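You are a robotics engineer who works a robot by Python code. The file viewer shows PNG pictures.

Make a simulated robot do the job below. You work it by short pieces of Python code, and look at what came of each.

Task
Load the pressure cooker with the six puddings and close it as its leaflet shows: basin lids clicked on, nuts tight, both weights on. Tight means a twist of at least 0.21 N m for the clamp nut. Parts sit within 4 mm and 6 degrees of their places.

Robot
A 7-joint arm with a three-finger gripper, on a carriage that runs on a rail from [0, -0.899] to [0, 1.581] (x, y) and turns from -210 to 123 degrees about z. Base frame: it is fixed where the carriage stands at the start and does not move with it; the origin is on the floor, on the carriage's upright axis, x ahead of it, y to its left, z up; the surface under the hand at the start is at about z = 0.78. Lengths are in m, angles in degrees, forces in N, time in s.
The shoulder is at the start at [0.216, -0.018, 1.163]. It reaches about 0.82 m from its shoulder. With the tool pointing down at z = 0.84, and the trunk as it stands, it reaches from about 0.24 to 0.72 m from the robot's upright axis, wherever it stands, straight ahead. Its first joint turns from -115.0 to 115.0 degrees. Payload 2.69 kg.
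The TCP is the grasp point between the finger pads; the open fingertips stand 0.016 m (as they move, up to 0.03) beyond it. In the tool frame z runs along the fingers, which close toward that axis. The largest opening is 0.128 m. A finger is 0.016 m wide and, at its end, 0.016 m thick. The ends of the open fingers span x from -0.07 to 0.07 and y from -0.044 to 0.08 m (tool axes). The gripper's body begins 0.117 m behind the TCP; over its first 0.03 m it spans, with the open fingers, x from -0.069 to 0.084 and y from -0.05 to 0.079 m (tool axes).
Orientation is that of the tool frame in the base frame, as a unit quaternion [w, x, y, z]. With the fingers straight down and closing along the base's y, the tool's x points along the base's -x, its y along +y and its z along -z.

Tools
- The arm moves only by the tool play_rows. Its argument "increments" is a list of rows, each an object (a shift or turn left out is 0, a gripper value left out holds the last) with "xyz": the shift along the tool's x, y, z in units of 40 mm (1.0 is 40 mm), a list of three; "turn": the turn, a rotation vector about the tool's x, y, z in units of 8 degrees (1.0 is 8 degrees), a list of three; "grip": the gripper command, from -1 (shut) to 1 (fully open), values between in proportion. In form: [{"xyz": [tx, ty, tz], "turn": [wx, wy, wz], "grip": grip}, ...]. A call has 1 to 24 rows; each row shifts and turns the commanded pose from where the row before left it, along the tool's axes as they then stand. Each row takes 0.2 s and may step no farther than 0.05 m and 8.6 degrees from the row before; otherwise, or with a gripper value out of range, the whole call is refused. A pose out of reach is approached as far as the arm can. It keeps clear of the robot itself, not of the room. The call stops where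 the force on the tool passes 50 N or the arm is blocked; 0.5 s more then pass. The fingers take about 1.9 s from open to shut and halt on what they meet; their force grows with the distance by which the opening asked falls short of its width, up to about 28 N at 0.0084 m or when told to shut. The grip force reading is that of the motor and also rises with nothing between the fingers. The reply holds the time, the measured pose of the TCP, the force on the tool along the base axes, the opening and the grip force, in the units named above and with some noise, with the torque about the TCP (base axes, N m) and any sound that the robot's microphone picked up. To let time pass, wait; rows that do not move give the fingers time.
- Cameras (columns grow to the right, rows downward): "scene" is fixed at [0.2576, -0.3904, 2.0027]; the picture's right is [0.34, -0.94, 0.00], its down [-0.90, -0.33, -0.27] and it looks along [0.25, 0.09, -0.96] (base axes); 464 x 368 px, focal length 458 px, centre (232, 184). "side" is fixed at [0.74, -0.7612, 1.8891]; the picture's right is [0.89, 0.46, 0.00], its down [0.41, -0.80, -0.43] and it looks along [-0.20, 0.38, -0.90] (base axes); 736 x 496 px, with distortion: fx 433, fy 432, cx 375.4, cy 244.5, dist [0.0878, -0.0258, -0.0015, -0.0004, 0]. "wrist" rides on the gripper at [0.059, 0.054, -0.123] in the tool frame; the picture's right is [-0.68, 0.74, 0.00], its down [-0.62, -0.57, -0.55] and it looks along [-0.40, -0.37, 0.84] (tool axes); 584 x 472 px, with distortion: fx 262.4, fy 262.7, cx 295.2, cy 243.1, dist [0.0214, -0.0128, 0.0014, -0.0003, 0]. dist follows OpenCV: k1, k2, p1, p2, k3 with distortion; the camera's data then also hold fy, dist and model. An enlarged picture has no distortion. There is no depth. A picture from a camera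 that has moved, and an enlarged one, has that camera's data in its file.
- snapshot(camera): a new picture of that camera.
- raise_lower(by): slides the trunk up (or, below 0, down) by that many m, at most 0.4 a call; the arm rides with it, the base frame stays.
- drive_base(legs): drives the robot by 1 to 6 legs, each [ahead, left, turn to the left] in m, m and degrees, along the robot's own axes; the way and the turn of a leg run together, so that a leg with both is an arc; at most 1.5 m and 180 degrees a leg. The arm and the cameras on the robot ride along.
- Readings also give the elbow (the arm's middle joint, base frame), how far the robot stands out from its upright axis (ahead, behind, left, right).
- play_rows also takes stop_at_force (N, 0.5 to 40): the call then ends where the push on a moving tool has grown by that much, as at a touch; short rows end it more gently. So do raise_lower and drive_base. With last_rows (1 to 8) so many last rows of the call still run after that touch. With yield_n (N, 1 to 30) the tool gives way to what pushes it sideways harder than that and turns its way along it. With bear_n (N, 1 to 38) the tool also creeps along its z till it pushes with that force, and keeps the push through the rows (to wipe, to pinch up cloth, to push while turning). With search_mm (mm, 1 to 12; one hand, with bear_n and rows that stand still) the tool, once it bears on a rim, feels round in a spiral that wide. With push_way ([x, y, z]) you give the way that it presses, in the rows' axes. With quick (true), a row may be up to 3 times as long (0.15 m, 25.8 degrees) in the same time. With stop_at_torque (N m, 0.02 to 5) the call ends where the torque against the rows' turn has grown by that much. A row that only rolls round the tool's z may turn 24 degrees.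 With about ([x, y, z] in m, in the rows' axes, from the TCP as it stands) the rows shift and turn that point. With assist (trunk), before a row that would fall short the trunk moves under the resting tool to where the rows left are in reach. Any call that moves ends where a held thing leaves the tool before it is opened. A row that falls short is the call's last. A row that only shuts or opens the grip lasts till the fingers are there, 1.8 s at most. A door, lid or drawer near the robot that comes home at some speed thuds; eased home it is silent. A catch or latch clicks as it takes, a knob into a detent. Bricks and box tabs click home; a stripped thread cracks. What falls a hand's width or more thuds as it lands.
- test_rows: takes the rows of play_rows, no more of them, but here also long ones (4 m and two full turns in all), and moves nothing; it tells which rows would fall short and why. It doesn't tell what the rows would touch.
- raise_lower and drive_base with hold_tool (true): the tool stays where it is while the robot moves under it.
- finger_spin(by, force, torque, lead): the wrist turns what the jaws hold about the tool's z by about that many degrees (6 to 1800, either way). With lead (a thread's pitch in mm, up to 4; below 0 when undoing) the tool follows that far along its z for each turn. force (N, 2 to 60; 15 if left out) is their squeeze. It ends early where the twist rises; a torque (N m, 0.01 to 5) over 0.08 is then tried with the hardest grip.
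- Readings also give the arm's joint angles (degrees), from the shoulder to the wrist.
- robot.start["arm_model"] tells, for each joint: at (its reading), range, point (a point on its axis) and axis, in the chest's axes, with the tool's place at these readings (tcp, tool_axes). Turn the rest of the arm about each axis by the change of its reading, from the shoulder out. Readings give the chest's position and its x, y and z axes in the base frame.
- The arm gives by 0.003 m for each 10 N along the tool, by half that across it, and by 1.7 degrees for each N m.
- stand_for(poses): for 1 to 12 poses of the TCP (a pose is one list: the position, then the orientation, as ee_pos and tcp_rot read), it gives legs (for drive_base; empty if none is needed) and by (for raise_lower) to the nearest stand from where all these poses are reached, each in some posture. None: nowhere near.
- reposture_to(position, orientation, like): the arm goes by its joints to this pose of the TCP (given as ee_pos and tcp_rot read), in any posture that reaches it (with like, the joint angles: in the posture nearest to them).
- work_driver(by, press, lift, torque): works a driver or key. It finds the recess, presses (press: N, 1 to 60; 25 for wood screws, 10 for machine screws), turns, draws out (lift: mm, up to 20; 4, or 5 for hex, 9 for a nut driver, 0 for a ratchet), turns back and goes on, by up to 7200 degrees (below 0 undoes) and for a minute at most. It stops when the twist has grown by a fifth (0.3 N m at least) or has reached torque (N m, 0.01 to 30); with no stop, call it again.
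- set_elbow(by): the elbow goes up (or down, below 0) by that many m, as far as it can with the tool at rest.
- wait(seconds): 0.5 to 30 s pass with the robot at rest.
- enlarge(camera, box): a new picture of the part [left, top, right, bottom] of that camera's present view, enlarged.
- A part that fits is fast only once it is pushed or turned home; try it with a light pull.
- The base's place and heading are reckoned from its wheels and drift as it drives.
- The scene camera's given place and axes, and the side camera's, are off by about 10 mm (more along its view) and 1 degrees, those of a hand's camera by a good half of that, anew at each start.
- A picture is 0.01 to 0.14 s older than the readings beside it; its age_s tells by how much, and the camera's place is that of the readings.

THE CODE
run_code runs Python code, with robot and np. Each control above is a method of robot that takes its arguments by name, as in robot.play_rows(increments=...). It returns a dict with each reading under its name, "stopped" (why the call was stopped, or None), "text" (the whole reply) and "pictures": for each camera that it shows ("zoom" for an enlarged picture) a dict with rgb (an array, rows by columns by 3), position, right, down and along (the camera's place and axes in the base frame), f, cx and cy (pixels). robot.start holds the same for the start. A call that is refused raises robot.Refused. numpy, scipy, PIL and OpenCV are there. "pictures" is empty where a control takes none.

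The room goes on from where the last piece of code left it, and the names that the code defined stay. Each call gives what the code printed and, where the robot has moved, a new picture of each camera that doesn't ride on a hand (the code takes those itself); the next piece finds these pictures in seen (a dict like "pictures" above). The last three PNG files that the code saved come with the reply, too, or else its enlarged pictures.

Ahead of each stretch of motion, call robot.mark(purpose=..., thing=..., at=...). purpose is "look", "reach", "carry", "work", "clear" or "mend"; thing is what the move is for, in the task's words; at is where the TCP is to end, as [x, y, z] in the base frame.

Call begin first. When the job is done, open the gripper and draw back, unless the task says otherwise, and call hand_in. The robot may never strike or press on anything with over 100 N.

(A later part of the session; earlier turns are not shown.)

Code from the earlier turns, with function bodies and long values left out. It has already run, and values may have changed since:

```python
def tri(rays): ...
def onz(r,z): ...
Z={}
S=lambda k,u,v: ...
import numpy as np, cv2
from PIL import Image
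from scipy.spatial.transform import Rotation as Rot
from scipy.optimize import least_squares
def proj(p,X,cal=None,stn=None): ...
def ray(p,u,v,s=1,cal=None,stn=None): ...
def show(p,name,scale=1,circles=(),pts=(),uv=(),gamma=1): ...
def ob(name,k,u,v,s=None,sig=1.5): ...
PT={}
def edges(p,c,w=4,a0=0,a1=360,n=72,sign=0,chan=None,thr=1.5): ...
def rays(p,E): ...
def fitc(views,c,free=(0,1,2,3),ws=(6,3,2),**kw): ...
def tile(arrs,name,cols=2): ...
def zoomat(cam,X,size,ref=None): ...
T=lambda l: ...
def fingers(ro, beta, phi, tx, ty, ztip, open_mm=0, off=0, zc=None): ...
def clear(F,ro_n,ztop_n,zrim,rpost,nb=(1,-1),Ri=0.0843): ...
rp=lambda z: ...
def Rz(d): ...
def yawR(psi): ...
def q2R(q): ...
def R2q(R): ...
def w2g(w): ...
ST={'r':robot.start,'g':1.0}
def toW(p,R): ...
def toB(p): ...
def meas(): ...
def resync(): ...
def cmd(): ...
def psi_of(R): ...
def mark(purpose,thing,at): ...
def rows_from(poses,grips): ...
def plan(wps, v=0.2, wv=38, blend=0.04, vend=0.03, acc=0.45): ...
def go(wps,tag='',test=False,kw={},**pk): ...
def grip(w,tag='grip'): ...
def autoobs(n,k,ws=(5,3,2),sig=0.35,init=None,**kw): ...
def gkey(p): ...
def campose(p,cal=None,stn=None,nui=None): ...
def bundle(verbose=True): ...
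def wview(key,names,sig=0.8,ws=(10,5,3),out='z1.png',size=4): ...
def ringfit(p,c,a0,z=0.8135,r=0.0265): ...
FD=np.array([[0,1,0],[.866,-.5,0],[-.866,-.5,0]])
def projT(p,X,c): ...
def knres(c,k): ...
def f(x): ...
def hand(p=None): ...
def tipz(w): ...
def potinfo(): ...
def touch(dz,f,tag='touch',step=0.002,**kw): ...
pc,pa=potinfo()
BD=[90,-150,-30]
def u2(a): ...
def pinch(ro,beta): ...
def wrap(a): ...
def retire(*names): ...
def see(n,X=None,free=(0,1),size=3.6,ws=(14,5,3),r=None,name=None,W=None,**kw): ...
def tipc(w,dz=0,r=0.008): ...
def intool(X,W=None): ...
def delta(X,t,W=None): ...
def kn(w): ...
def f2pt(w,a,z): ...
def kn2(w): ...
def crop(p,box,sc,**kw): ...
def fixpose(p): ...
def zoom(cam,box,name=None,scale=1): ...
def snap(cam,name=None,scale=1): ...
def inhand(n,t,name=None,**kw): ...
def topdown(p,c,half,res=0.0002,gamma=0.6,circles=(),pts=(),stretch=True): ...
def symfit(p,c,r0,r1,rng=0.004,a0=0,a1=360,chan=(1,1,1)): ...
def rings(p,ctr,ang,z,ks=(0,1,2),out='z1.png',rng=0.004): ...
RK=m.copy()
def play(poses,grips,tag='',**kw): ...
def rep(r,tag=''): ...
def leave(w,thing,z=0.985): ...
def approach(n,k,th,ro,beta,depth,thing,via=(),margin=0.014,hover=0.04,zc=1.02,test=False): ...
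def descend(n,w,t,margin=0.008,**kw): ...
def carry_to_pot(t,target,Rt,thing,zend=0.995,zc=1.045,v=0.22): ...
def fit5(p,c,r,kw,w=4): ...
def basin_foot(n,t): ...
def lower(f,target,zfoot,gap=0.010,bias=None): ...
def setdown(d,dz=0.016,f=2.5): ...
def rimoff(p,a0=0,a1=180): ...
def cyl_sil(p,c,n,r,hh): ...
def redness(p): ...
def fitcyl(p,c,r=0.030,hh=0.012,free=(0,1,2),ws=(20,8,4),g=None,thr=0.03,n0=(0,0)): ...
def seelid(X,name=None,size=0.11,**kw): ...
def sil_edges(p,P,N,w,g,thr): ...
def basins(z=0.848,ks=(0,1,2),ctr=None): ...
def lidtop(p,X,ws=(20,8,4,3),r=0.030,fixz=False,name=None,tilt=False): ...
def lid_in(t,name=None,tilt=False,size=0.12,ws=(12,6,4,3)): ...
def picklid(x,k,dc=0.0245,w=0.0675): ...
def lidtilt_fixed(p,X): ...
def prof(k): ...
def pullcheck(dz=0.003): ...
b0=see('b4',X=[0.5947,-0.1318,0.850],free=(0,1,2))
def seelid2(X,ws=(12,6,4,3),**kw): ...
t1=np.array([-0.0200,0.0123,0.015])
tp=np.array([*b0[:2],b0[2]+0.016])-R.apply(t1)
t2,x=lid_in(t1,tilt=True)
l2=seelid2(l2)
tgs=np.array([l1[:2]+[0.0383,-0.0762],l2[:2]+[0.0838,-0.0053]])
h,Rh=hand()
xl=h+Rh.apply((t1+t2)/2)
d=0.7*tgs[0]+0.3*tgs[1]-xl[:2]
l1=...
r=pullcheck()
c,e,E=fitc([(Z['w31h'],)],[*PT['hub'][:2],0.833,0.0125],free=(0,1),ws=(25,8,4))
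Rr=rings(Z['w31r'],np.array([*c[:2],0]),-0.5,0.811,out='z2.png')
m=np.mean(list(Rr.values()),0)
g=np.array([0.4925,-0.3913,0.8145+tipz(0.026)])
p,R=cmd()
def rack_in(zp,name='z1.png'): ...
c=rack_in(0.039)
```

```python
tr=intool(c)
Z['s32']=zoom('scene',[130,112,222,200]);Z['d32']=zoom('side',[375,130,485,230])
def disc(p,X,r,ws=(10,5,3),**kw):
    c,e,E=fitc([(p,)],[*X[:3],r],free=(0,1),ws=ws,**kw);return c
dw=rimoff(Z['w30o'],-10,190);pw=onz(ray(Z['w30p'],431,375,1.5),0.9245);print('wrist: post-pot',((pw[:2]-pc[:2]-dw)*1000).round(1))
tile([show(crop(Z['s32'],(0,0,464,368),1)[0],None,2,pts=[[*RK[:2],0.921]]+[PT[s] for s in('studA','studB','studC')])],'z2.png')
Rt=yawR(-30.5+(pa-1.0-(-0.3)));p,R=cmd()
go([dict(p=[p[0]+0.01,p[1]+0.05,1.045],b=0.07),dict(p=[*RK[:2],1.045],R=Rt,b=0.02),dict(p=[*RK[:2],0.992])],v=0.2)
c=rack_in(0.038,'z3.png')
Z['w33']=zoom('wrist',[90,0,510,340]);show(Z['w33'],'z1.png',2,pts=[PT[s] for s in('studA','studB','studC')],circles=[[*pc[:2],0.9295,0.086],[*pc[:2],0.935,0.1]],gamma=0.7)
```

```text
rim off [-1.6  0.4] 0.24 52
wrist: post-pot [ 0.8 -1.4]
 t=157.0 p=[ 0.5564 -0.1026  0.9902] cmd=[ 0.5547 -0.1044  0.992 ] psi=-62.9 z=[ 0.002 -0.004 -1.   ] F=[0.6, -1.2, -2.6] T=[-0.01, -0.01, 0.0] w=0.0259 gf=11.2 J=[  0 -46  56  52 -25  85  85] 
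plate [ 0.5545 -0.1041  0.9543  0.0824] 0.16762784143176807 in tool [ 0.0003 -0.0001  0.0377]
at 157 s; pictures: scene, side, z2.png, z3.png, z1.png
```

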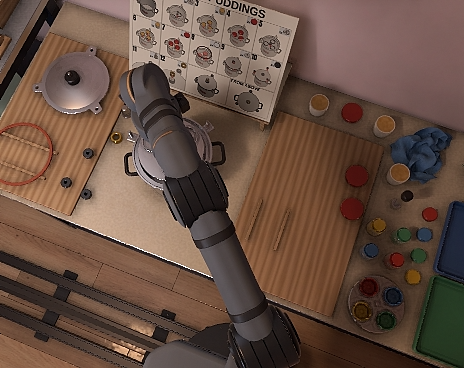

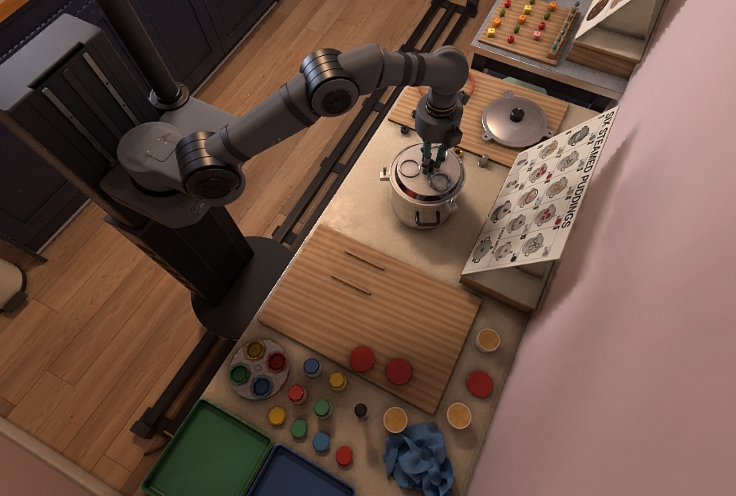

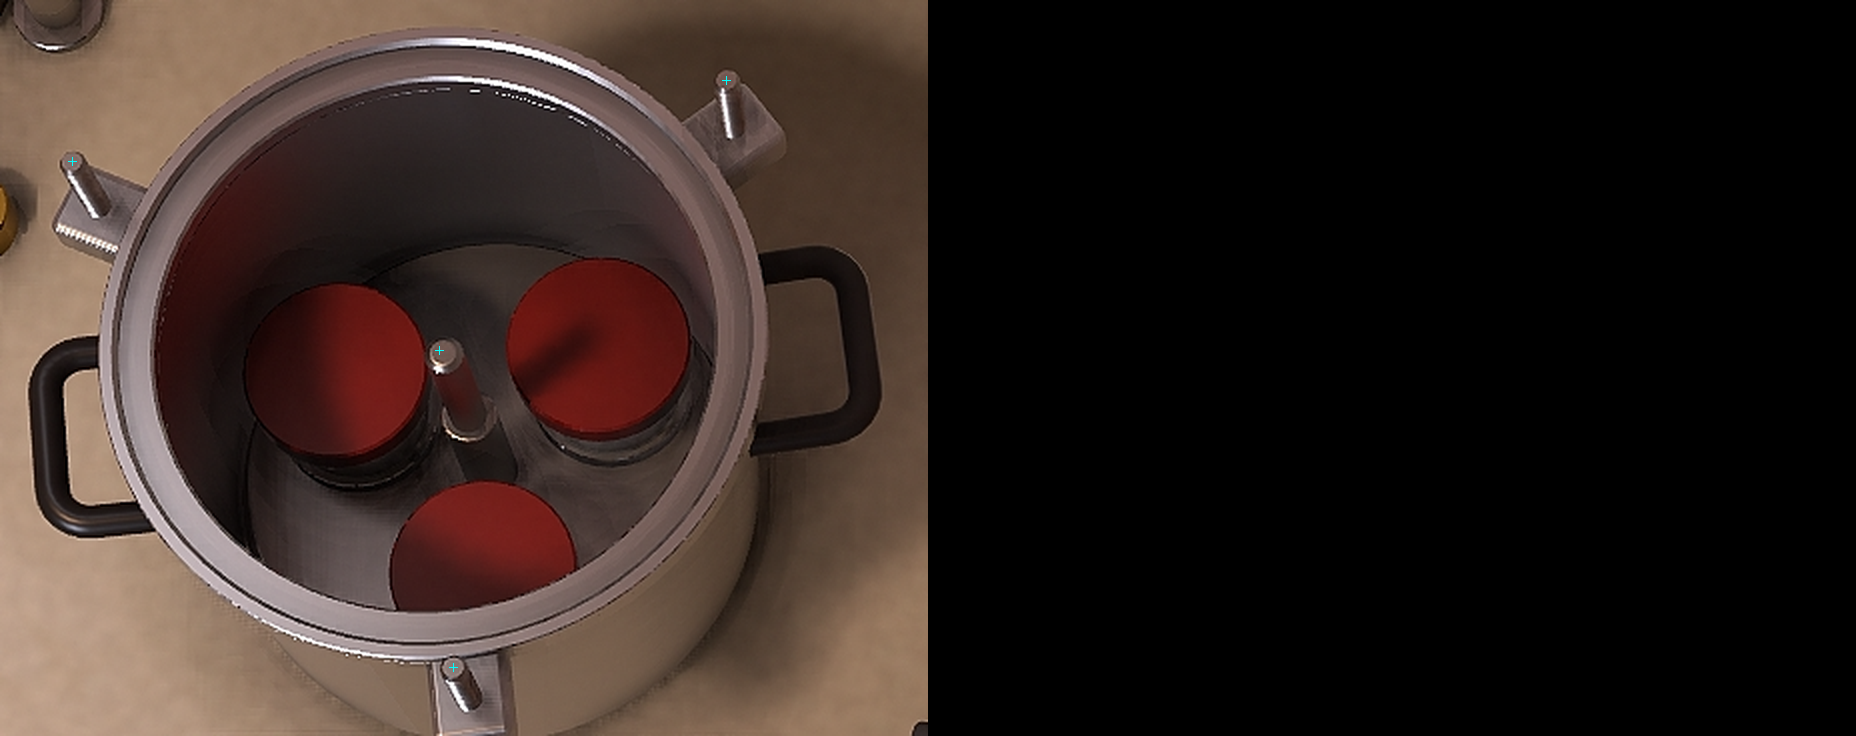

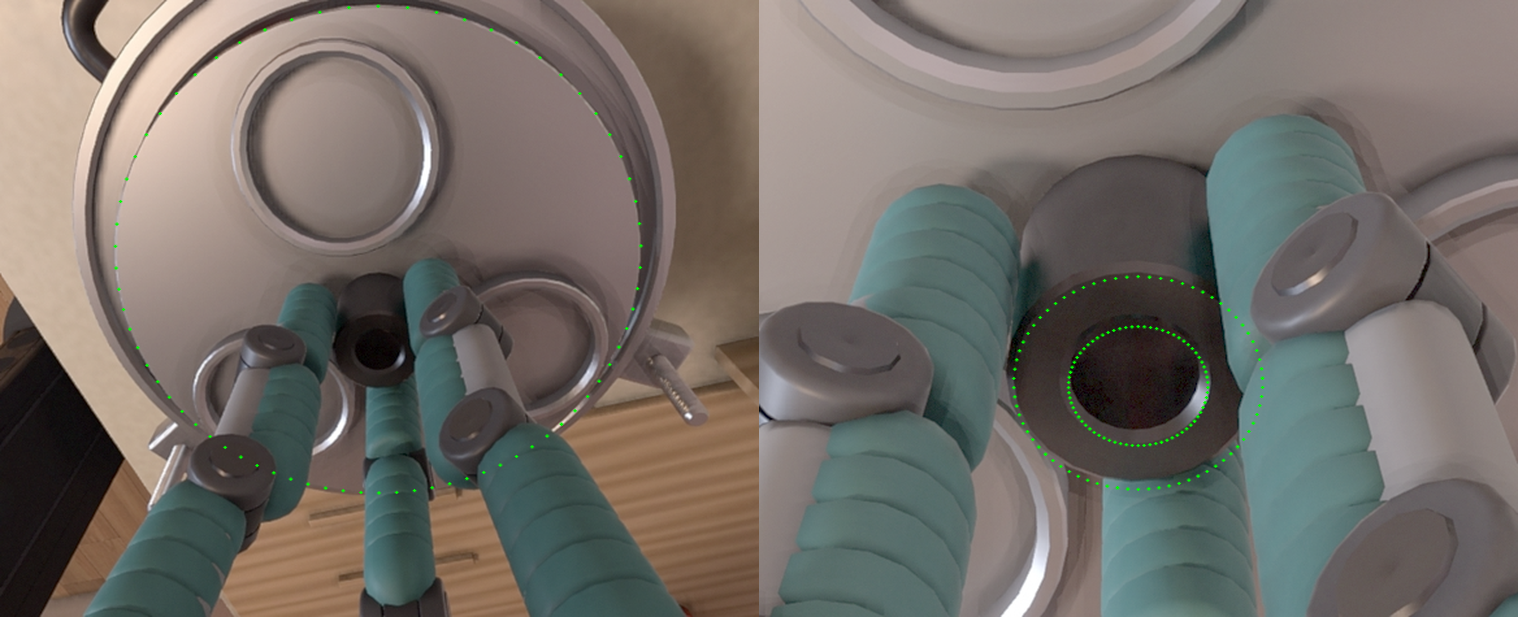

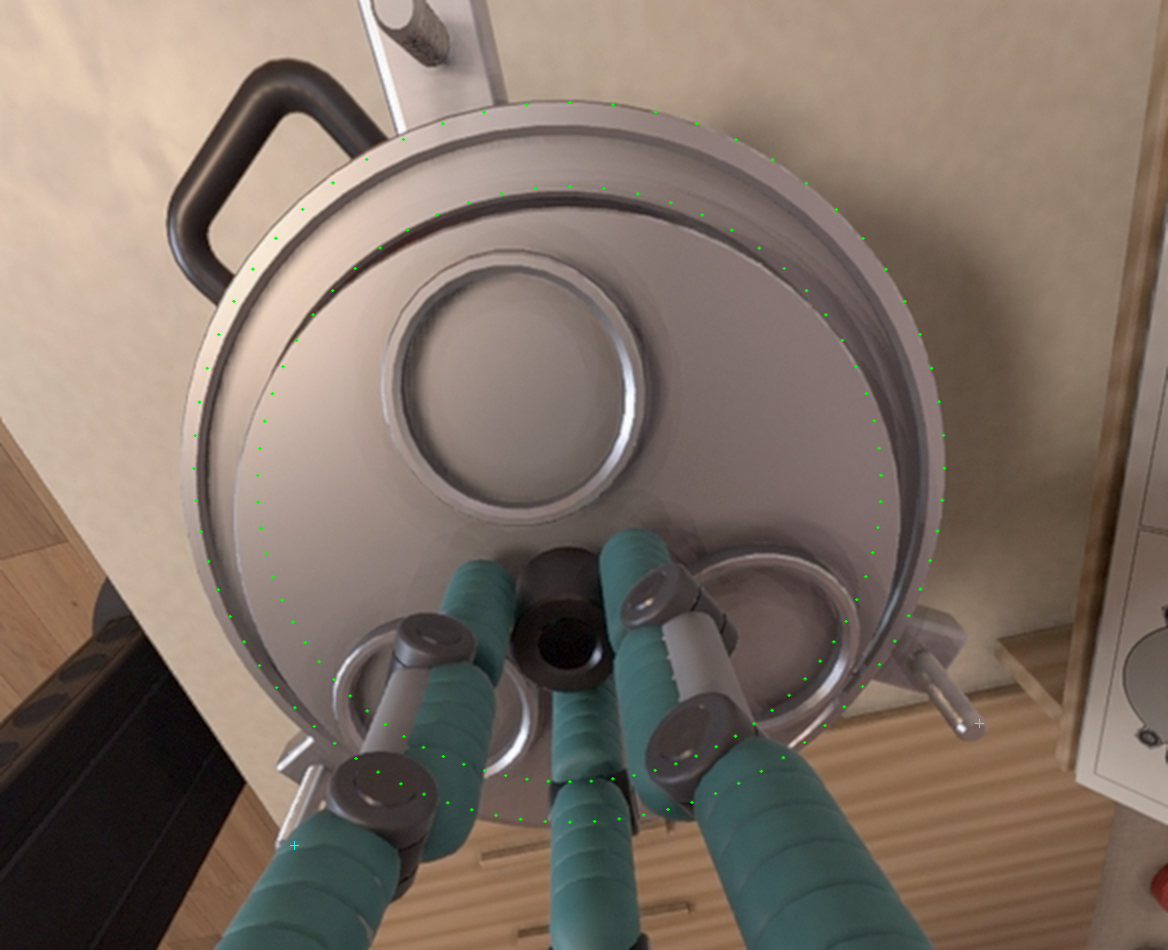

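```python
Z['w33b']=zoom('wrist',[170,0,290,60]);Z['w33c']=zoom('wrist',[400,200,500,290])
def lip(p,a0=-25,a1=185):
    c,e,E=fitc([(p,dict(a0=a0,a1=a1))],[*pc[:2],0.934,0.1005],free=(0,1),ws=(8,4),sign=0,chan=[-1,0,1]);c,e,E=fitc([(p,dict(a0=a0,a1=a1))],c,free=(0,1,2),ws=(4,3),sign=0,chan=[-1,0,1]);print(' lip',c.round(4),((c[:2]-pc[:2])*1000).round(1),round(e,2),len(E[0]));return c
ca=lip(Z['w30o']);cb=lip(Z['w33']);rimoff(Z['w33'],40,120)
tile([show(Z['w30o'],None,1.3,[ca],gamma=0.7),show(Z['w33'],None,1.3,[cb],gamma=0.7),show(Z['w33b'],None,1.3,pts=[PT['studA']]),show(Z['w33c'],None,1.3,pts=[PT['studB']])],'z1.png')
print('post',(pw[:2]-ca[:2]+cb[:2]).round(4),'plate',c.round(4))
```

```text
lip [ 0.555  -0.1041  0.9365  0.1005] [0. 0.] 0.18 41
 lip [ 0.555  -0.1045  0.9346  0.1005] [ 0.  -0.4] 0.21 50
 rim off [-1.8 -0.2] 0.12 72
post [ 0.5541 -0.1055] plate [ 0.5545 -0.1041  0.9543  0.0824]
at 157 s; pictures: z1.png
```

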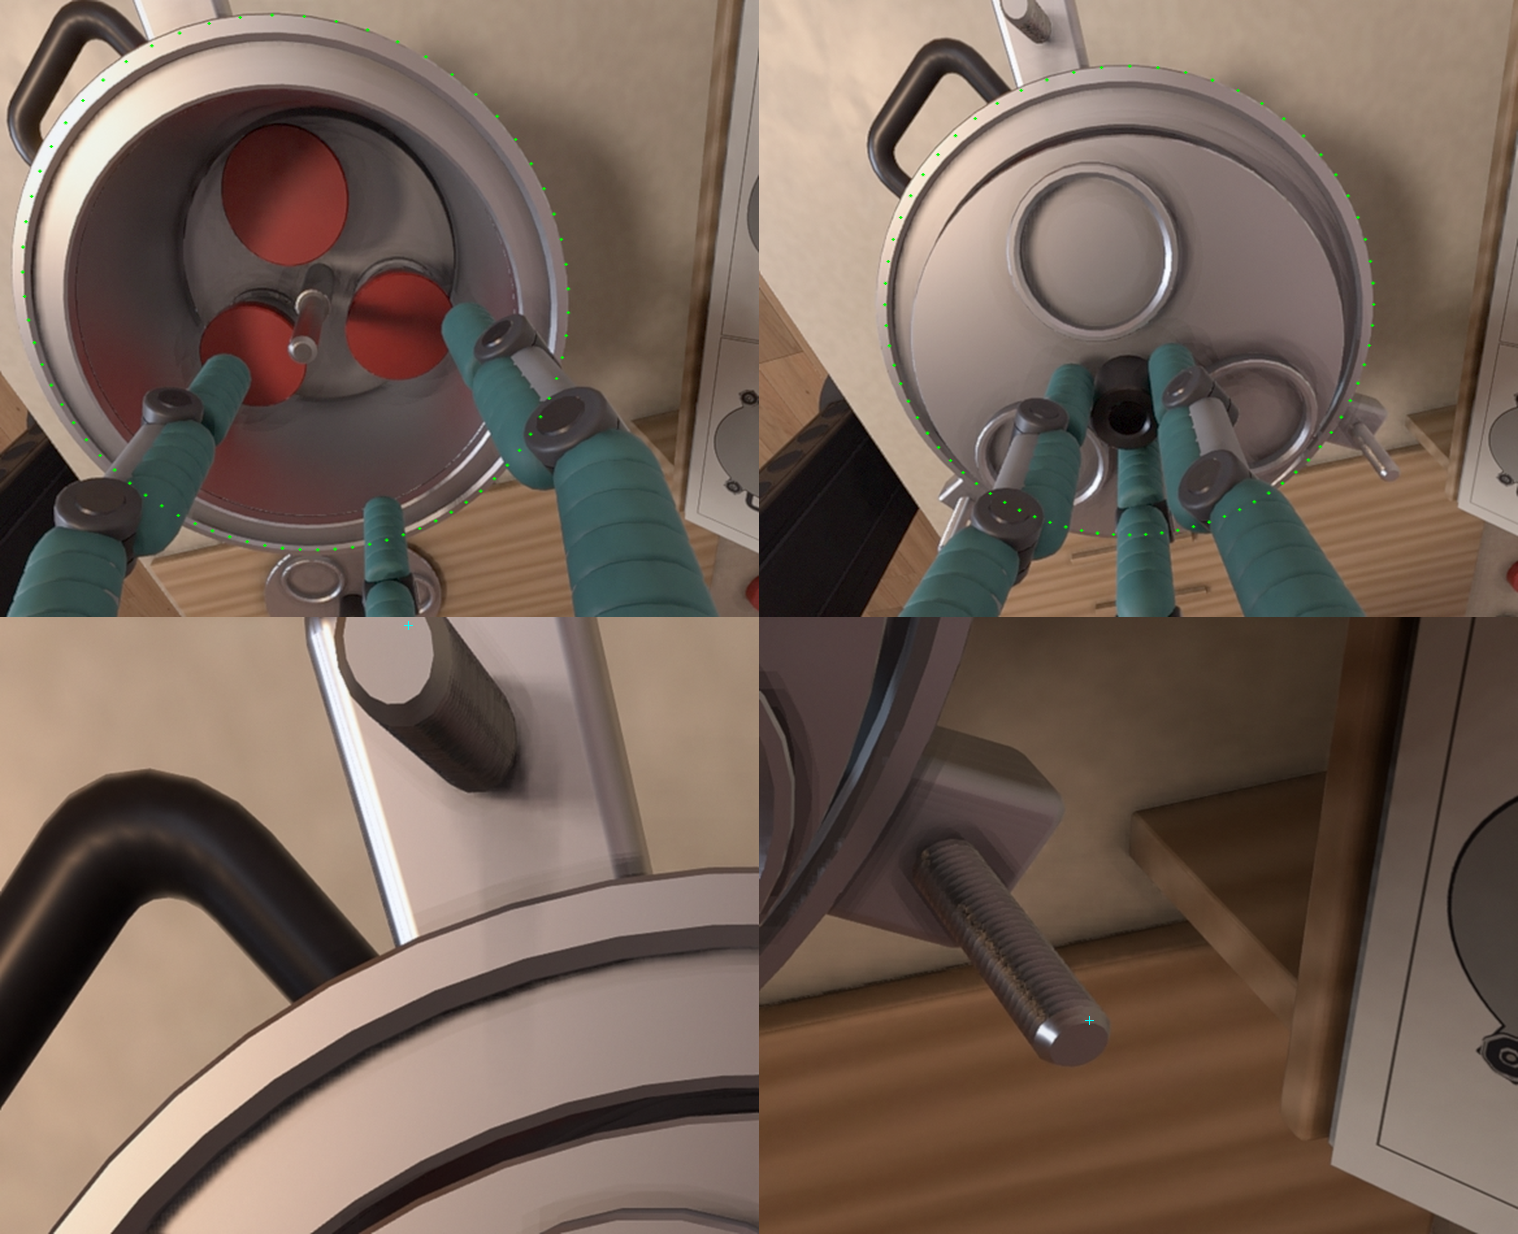

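```python
def offs(obs,z=True):
    f=lambda d:np.concatenate([proj(p,X+[d[0],d[1],d[2] if z else 0])[0]-((np.array([u,v])+.5)/s-.5) for p,X,u,v,s in obs]+[[d[2]*100]])
    s=least_squares(f,np.zeros(3),x_scale=0.001);print(' offs',(s.x*1000).round(1),s.fun.round(1));return s.x
do=offs([(Z['w33b'],PT['studA'],387,38,1.3),(Z['w33c'],PT['studB'],318,426,1.3)])
post=pc[:2]+do[:2]+[0.0001,-0.0016];d=post-c[:2];print(post,d)
p,R=cmd()
go([dict(p=p+[*d,-0.010],b=0.004),dict(p=p+[*d,-0.022])],v=0.06)
c=rack_in(0.038,'z3.png')
Z['w34']=zoom('wrist',[70,0,530,370]);rimoff(Z['w34'],0,180)
show(Z['w34'],'z1.png',2,pts=[PT[s] for s in('studA','studB','studC')],circles=[[*pc[:2],0.9295,0.086],c],gamma=0.7)
```

```text
offs [-1.8 -1.4  1.6] [-0.5  0.4  0.7 -0.6  0.2]
[ 0.55324522 -0.1071173 ] [-0.00127634 -0.00300722]
 t=158.0 p=[ 0.5555 -0.1054  0.9677] cmd=[ 0.5535 -0.1074  0.97  ] psi=-62.9 z=[-0.    -0.004 -1.   ] F=[1.2, 0.7, -1.5] T=[-0.02, 0.03, 0.01] w=0.0259 gf=11.1 J=[  2 -48  58  54 -23  80  86] 
plate [ 0.5529 -0.1072  0.9319  0.0824] 0.05657505895839687 in tool [ 0.0004 -0.0004  0.0381]
 rim off [-2.4  0.3] 0.2 52
at 158 s; pictures: scene, side, z3.png, z1.png
```

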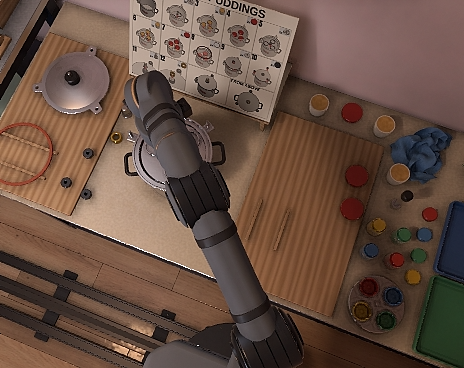

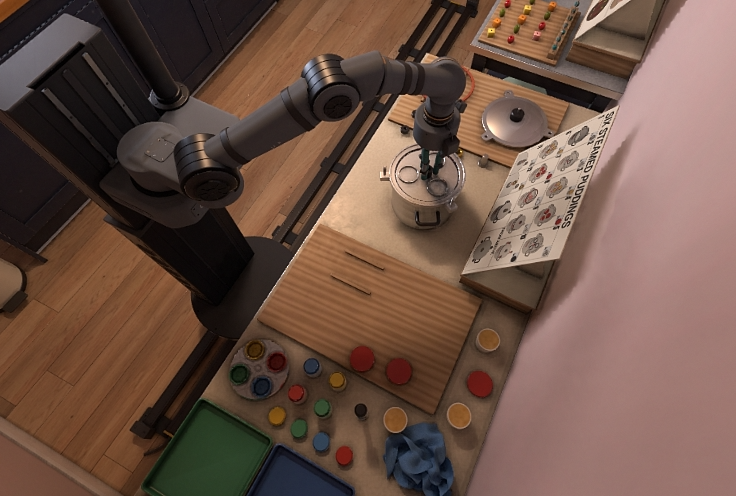

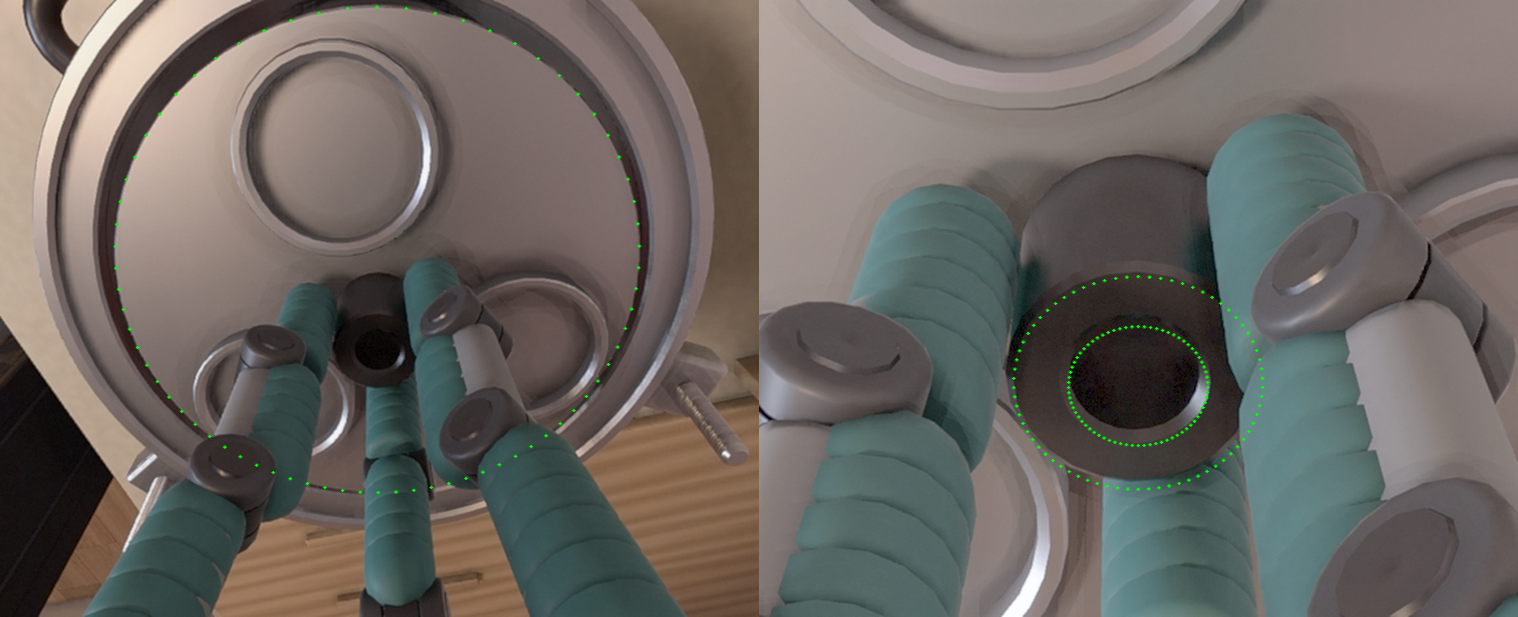

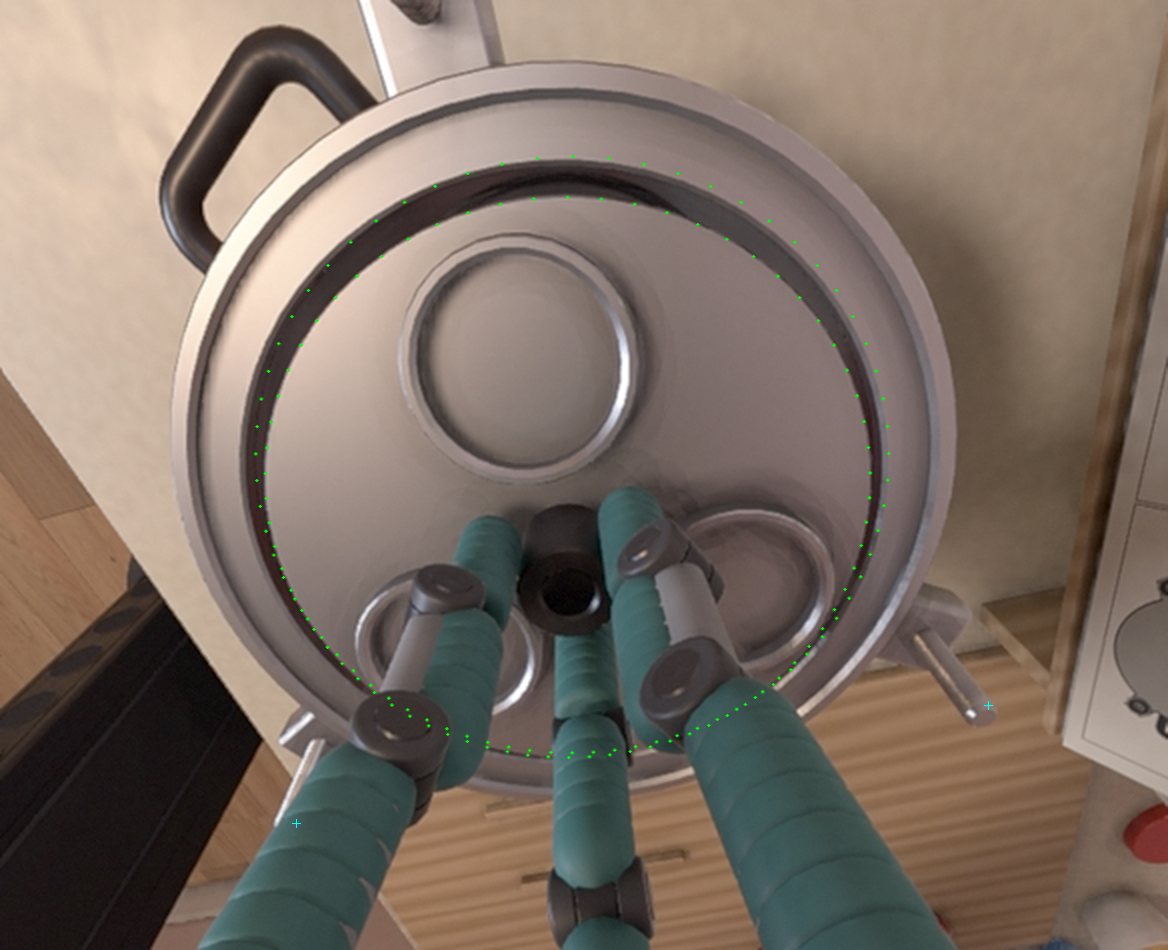

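```python
ci,e,E=fitc([(Z['w34'],dict(a0=-45,a1=195))],[pc[0]-0.002,pc[1]-0.001,0.931,0.0865],ws=(4,3,2),free=(0,1,2),sign=1,n=120);print(ci.round(4),e,len(E[0]))
ci2,e,E2=fitc([(Z['w34'],dict(a0=-45,a1=195)),(Z['w30o'],)][:1],ci,ws=(2,2),free=(0,1,3),sign=1,n=120);print(ci2.round(4),e)
a=topdown(Z['w34'],[*c[:2],c[2]],0.105,res=0.00022,circles=[[*c[:3],0.0824],[*(c[:2]+[0,0.0016]),c[2],0.086]],gamma=0.7);Image.fromarray(a).save('z1.png')
cr,e,E=fitc([(Z['w30o'],)],[pc[0]-0.002,pc[1]-0.001,0.933,0.0865],ws=(4,3,2),free=(0,1,2),sign=1,n=120);print('w30 rim',cr.round(4),e,len(E[0]))
print('post - rim in w30',(onz(ray(Z['w30p'],431,375,1.5),cr[2]-0.009)[:2]-cr[:2]).round(4),'plate - rim now',(c[:2]-ci[:2]).round(4))
show(Z['w30o'],'z2.png',1.8,[cr],uv=E[0],gamma=0.7)
```

```text
[ 0.5524 -0.1044  0.9309  0.0865] 0.15636151926685937 103
[ 0.5524 -0.1044  0.9309  0.0865] 0.15817328435890898
w30 rim [ 0.5525 -0.1043  0.9328  0.0865] 0.14241678427644178 101
post - rim in w30 [ 0.0015 -0.001 ] plate - rim now [ 0.0006 -0.0028]
at 158 s; pictures: z1.png, z2.png
```

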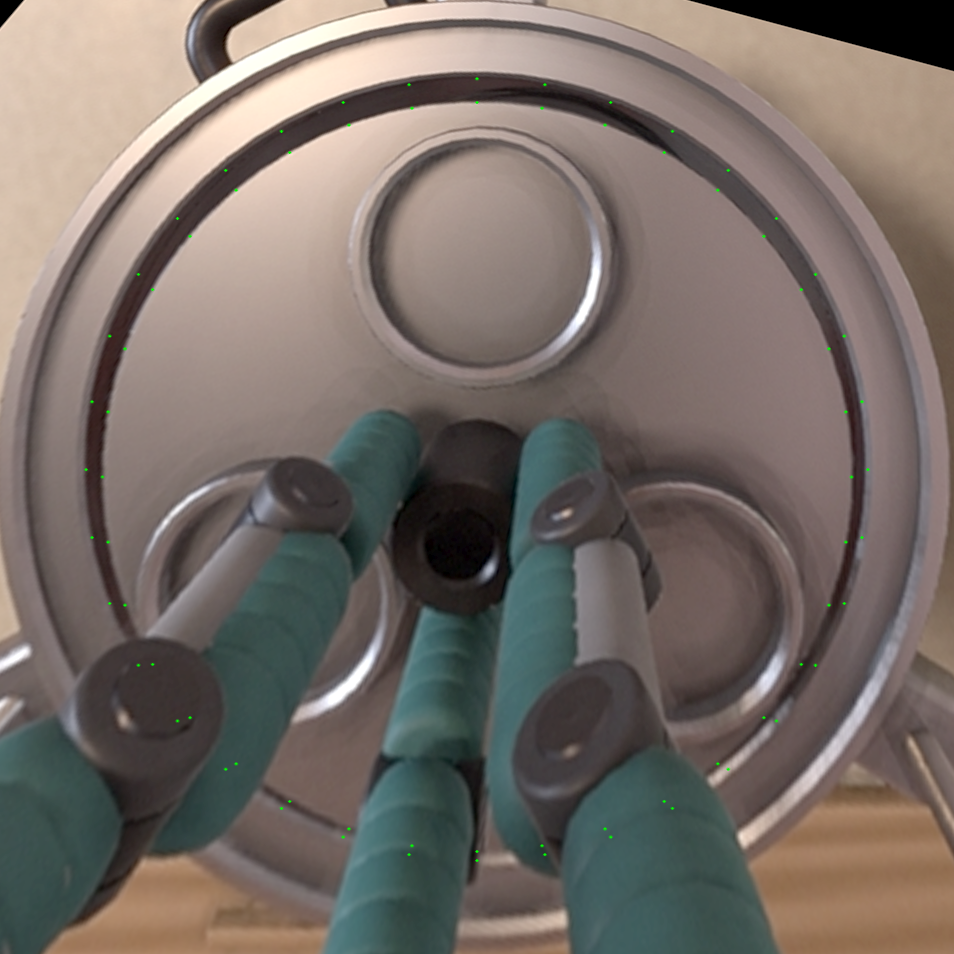

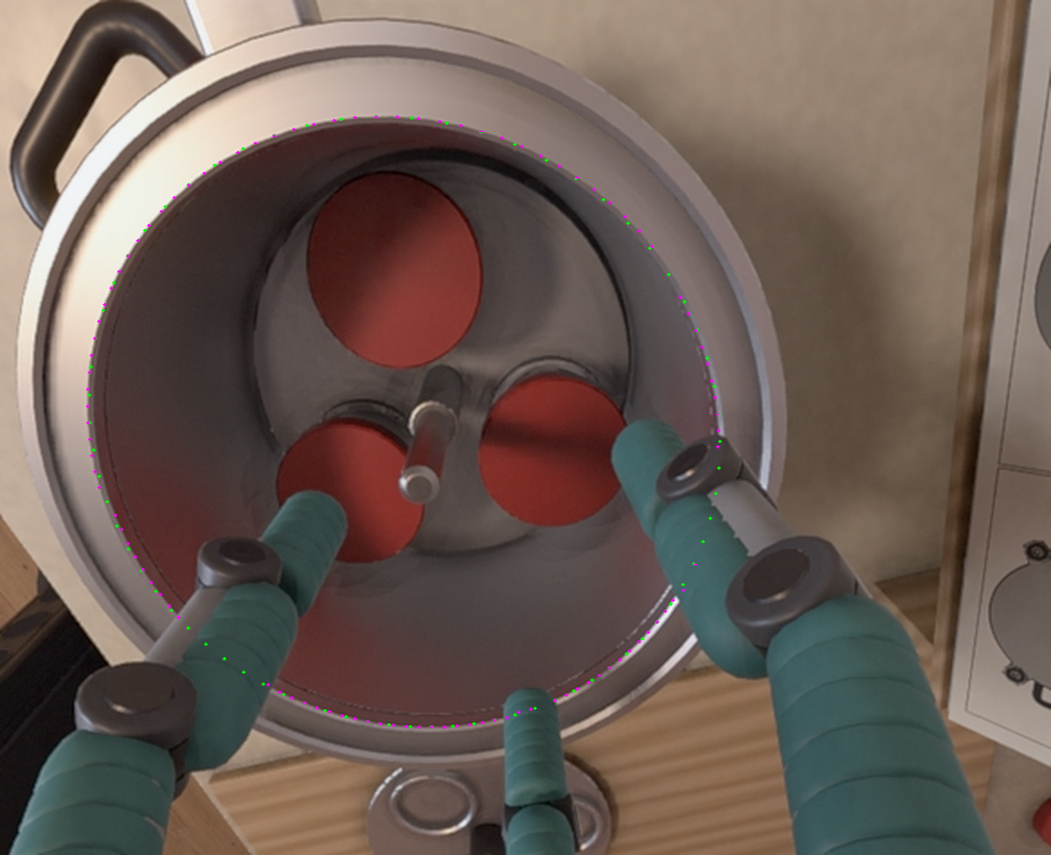

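```python
p,R=cmd();d=np.array([0.0004,0.0015,0]);zs=-np.r_[0.002,0.004,0.006,0.008,0.010,0.012,0.015,np.arange(0.02,0.0601,0.005),0.063,0.066,0.068,0.070,0.072,0.074,0.076]
r=play([(p+d+[0,0,z],R) for z in zs],[None]*len(zs),'touch',stop_at_force=3.5)
c=rack_in(0.038,'z1.png')
```

```text
touch t=162.6 p=[ 0.5558 -0.1053  0.8999] cmd=[ 0.5539 -0.1059  0.9022] psi=-62.8 z=[-0.001 -0.006 -1.   ] F=[0.3, 0.8, -2.7] T=[-0.04, -0.04, 0.0] w=0.0259 gf=10.8 J=[  5 -52  67  52 -20  72  90] stopped in row 21: the force on the tool changed by as much as was asked; the commanded pose now lies on the row's line, as far along as the tool got
plate [ 0.5533 -0.1059  0.8637  0.0824] 0.0513689281909091 in tool [ 0.0003 -0.0005  0.0385]
at 163 s; pictures: scene, side, z1.png
```

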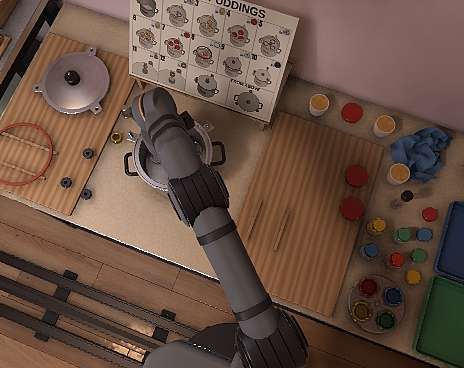

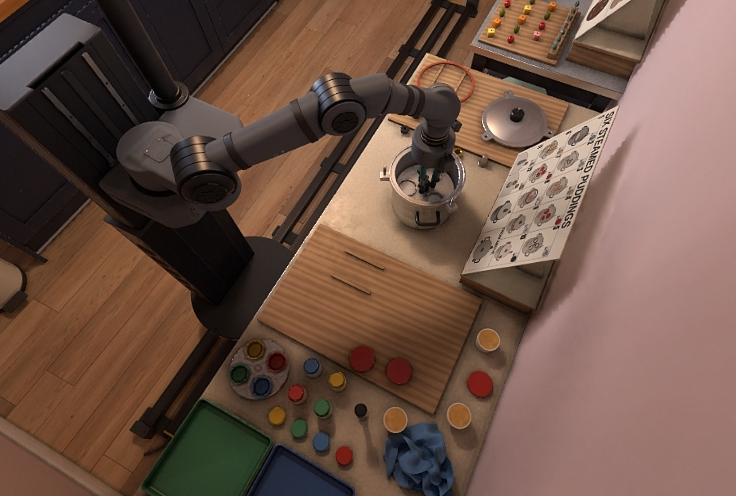

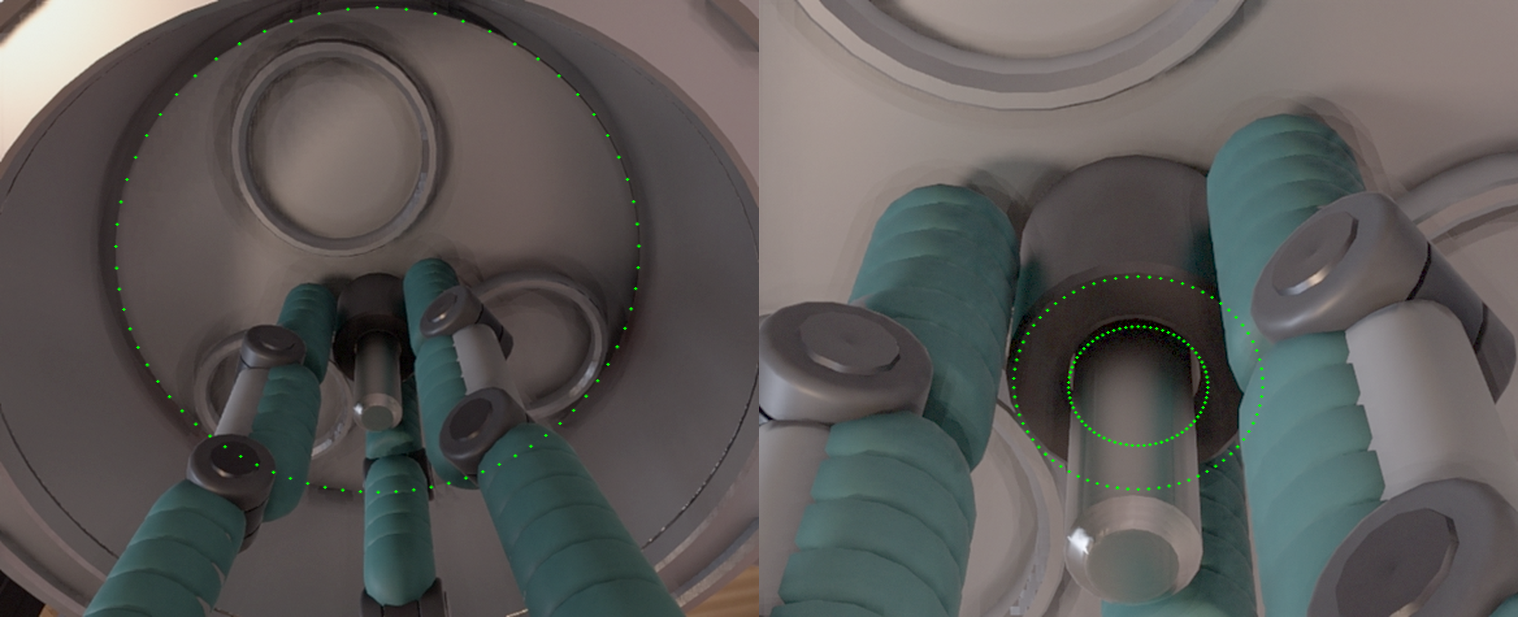

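```python
p,R=cmd();play([(p+[0,0,-0.001],R)],[None])
leave(0.036,'upper rack',z=1.02)
Z['w35']=zoom('wrist',[130,20,470,330])
Rr=rings(Z['w35'],np.array([0.5535,-0.106,0]),-32.8,0.8685,out='z2.png');m=np.mean(list(Rr.values()),0);print(m.round(4),[(np.degrees(np.arctan2(*(Rr[k]-m)[1::-1])).round(1),np.linalg.norm(Rr[k]-m).round(4)) for k in Rr])
print('wall',[onz(ray(Z['s_b1'],u,v,2),0.780).round(3) for u,v in((100,2),(500,143),(920,277))],[onz(ray(Z['d_b'],u,v,1.5),0.780).round(3) for u,v in((1035,340),(890,740))])
print('tall top',tri([ray(Z['s_b1'],727,703,2),ray(Z['d_b'],489,617,1.5)]),'cloth corner',tri([ray(Z['s_b1'],620,400,2),ray(Z['d_b'],736,664,1.5)]))
print('stand foot',tri([ray(Z['s_r1'],190,95,2),ray(Z['d_r'],978,276,1.5)]))
def tiltR(k,az,tau,third_far=True):
    th=az if third_far else az+180
    return Rot.from_rotvec(-np.radians(tau)*u2(az+90))*yawR(wrap(th-BD[k]))
def reach(p,R):
    return robot.test_rows(increments=rows_from([(np.array(p),R)],[None]))['text']
for n in('b1','b2','b3','l1','l2','l3'): print(n,PT[n].round(4))
for tau in(4,6,8,10,12):
    R=tiltR(0,-18,tau,False);t=-0.024*FD[0]+[0,0,0.015];print('b3',tau,R.apply([0,0,1]).round(2),reach(PT['b3']-R.apply(t),R))
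for n,az in(('b1',3),('b2',-10),('l1',-4)):
    for k in(0,1):
        R=tiltR(k,az,52);t=-0.02*FD[k]+[0,0,0.018];print(n,k,reach(PT[n]+[0,0,-0.006]-R.apply(t),R))
```

```text
t=163.1 p=[ 0.5549 -0.1058  0.9002] cmd=[ 0.5539 -0.1059  0.9012] psi=-62.8 z=[-0.    -0.004 -1.   ] F=[1.0, 0.2, -0.6] T=[0.01, 0.0, -0.02] w=0.0259 gf=10.8 J=[  5 -52  67  52 -20  72  90] 
grip t=163.6 p=[ 0.5549 -0.1062  0.8986] cmd=[ 0.5539 -0.1059  0.9012] psi=-62.8 z=[-0.001 -0.006 -1.   ] F=[0.1, 0.3, -0.6] T=[0.02, 0.01, 0.0] w=0.0358 gf=0.1 J=[  5 -52  67  52 -20  72  90] mean force: [0.2, -0.13, -0.26]
 t=164.9 p=[ 0.5545 -0.1056  0.9838] cmd=[ 0.5539 -0.1059  0.985 ] psi=-62.8 z=[-0.001 -0.002 -1.   ] F=[-0.3, 0.1, 0.2] T=[-0.02, 0.0, -0.04] w=0.0358 gf=0.1 J=[  2 -48  57  53 -24  83  86] 
 ring 0 [ 0.5965 -0.1308  0.8685] [1.6 1.9]
 ring 1 [ 0.5551 -0.0551  0.8685] [-0.8  1.7]
 ring 2 [ 0.5123 -0.1292  0.8685] [ 2.5 -0.7]
[ 0.5546 -0.105   0.8685] [(np.float64(-31.6), np.float64(0.0491)), (np.float64(89.4), np.float64(0.0499)), (np.float64(-150.3), np.float64(0.0487))]
wall [array([ 0.952, -0.35 ,  0.78 ]), array([ 0.948, -0.554,  0.78 ]), array([ 0.951, -0.76 ,  0.78 ])] [array([ 0.954, -0.311,  0.78 ]), array([ 0.958, -0.635,  0.78 ])]
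tall top (array([ 0.67468419, -0.70088683,  0.88992383]), [np.float64(0.00017986317392762176), np.float64(0.0001798631739276297)]) cloth corner (array([ 0.83928495, -0.64192047,  0.78512708]), [np.float64(0.0016967207554205246), np.float64(0.0016967207554204385)])
stand foot (array([ 0.74669763, -0.30080927,  0.85577026]), [np.float64(8.244931739684069e-05), np.float64(8.244931739699738e-05)])
b1 [ 0.8726 -0.4114  0.8261]
b2 [ 0.8749 -0.6053  0.826 ]
b3 [ 0.7505 -0.681   0.826 ]
l1 [ 0.8963 -0.5102  0.7897]
l2 [ 0.7098 -0.5773  0.8017]
l3 [ 0.6155 -0.5926  0.8018]
b3 4 [ 0.07 -0.02 -1.  ] every row is in reach
b3 6 [ 0.1  -0.03 -0.99] every row is in reach
b3 8 [ 0.13 -0.04 -0.99] every row is in reach
b3 10 [ 0.17 -0.05 -0.98] every row is in reach
b3 12 [ 0.2  -0.06 -0.98] every row is in reach
b1 0 every row is in reach
b1 1 every row is in reach
b2 0 every row is in reach
b2 1 every row is in reach
l1 0 every row is in reach
l1 1 every row is in reach
at 165 s; pictures: scene, side, z2.png
```

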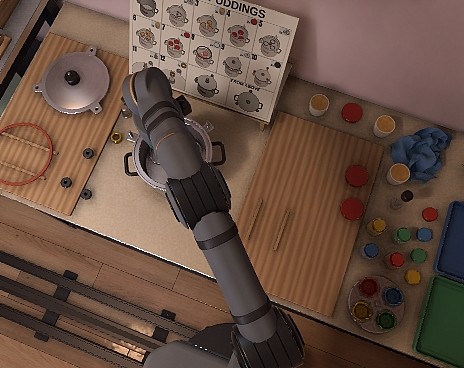

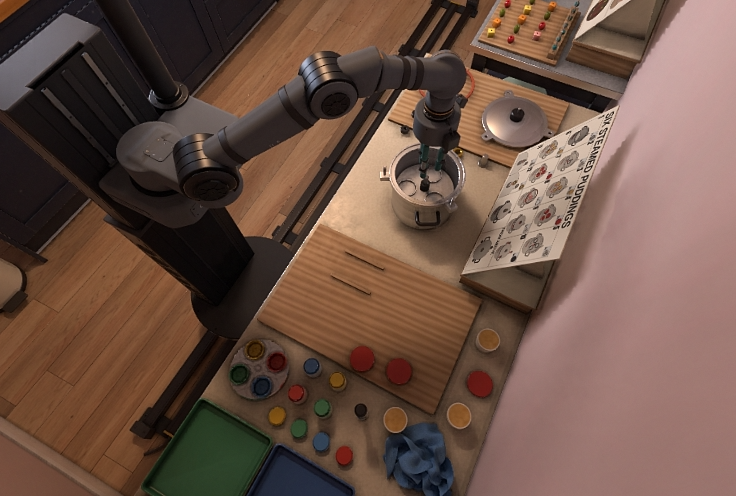

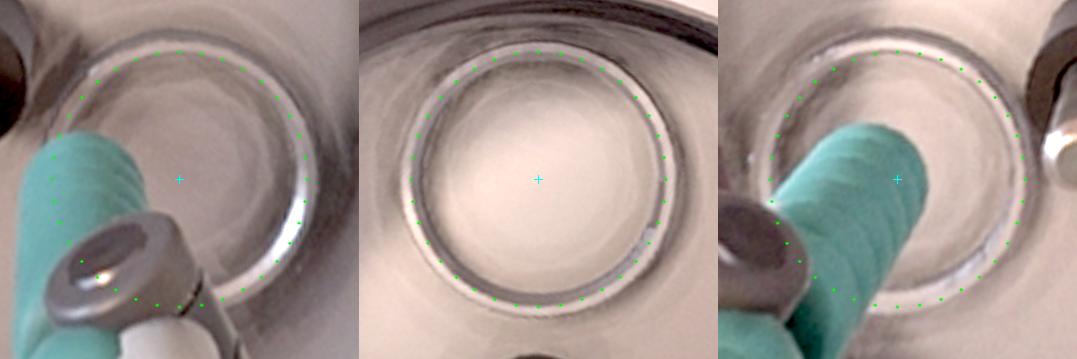

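```python
import linecache
s=snap('side','z1.png',1.5);c=snap('scene','z2.png',2);w=snap('wrist','z3.png',1.5)
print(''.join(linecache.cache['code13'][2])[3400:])
```

```text
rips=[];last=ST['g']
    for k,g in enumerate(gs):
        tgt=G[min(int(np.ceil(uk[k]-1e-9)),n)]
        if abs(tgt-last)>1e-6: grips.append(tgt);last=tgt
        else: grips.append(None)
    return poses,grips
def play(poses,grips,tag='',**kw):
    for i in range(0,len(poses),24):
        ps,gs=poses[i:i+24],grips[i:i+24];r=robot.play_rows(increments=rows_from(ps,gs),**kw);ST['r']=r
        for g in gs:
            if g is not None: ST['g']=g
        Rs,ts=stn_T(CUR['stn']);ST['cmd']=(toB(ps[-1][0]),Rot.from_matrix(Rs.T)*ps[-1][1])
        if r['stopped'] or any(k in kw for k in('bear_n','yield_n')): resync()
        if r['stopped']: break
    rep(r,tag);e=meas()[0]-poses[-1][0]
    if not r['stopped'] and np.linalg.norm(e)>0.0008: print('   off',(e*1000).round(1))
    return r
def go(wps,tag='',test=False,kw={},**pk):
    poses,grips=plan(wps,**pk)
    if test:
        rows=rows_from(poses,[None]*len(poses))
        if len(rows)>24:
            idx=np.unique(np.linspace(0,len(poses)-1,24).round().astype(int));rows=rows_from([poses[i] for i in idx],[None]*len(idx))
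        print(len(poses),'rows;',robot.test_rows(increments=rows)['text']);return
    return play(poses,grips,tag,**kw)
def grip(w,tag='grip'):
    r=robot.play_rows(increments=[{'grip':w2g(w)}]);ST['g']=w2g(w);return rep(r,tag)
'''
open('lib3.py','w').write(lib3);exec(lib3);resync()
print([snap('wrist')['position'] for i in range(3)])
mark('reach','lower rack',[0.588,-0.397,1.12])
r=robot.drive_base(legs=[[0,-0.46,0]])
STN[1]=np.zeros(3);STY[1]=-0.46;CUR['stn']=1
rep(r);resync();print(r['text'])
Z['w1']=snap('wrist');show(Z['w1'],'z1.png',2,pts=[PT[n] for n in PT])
at 165 s; pictures: z1.png, z2.png, z3.png
```

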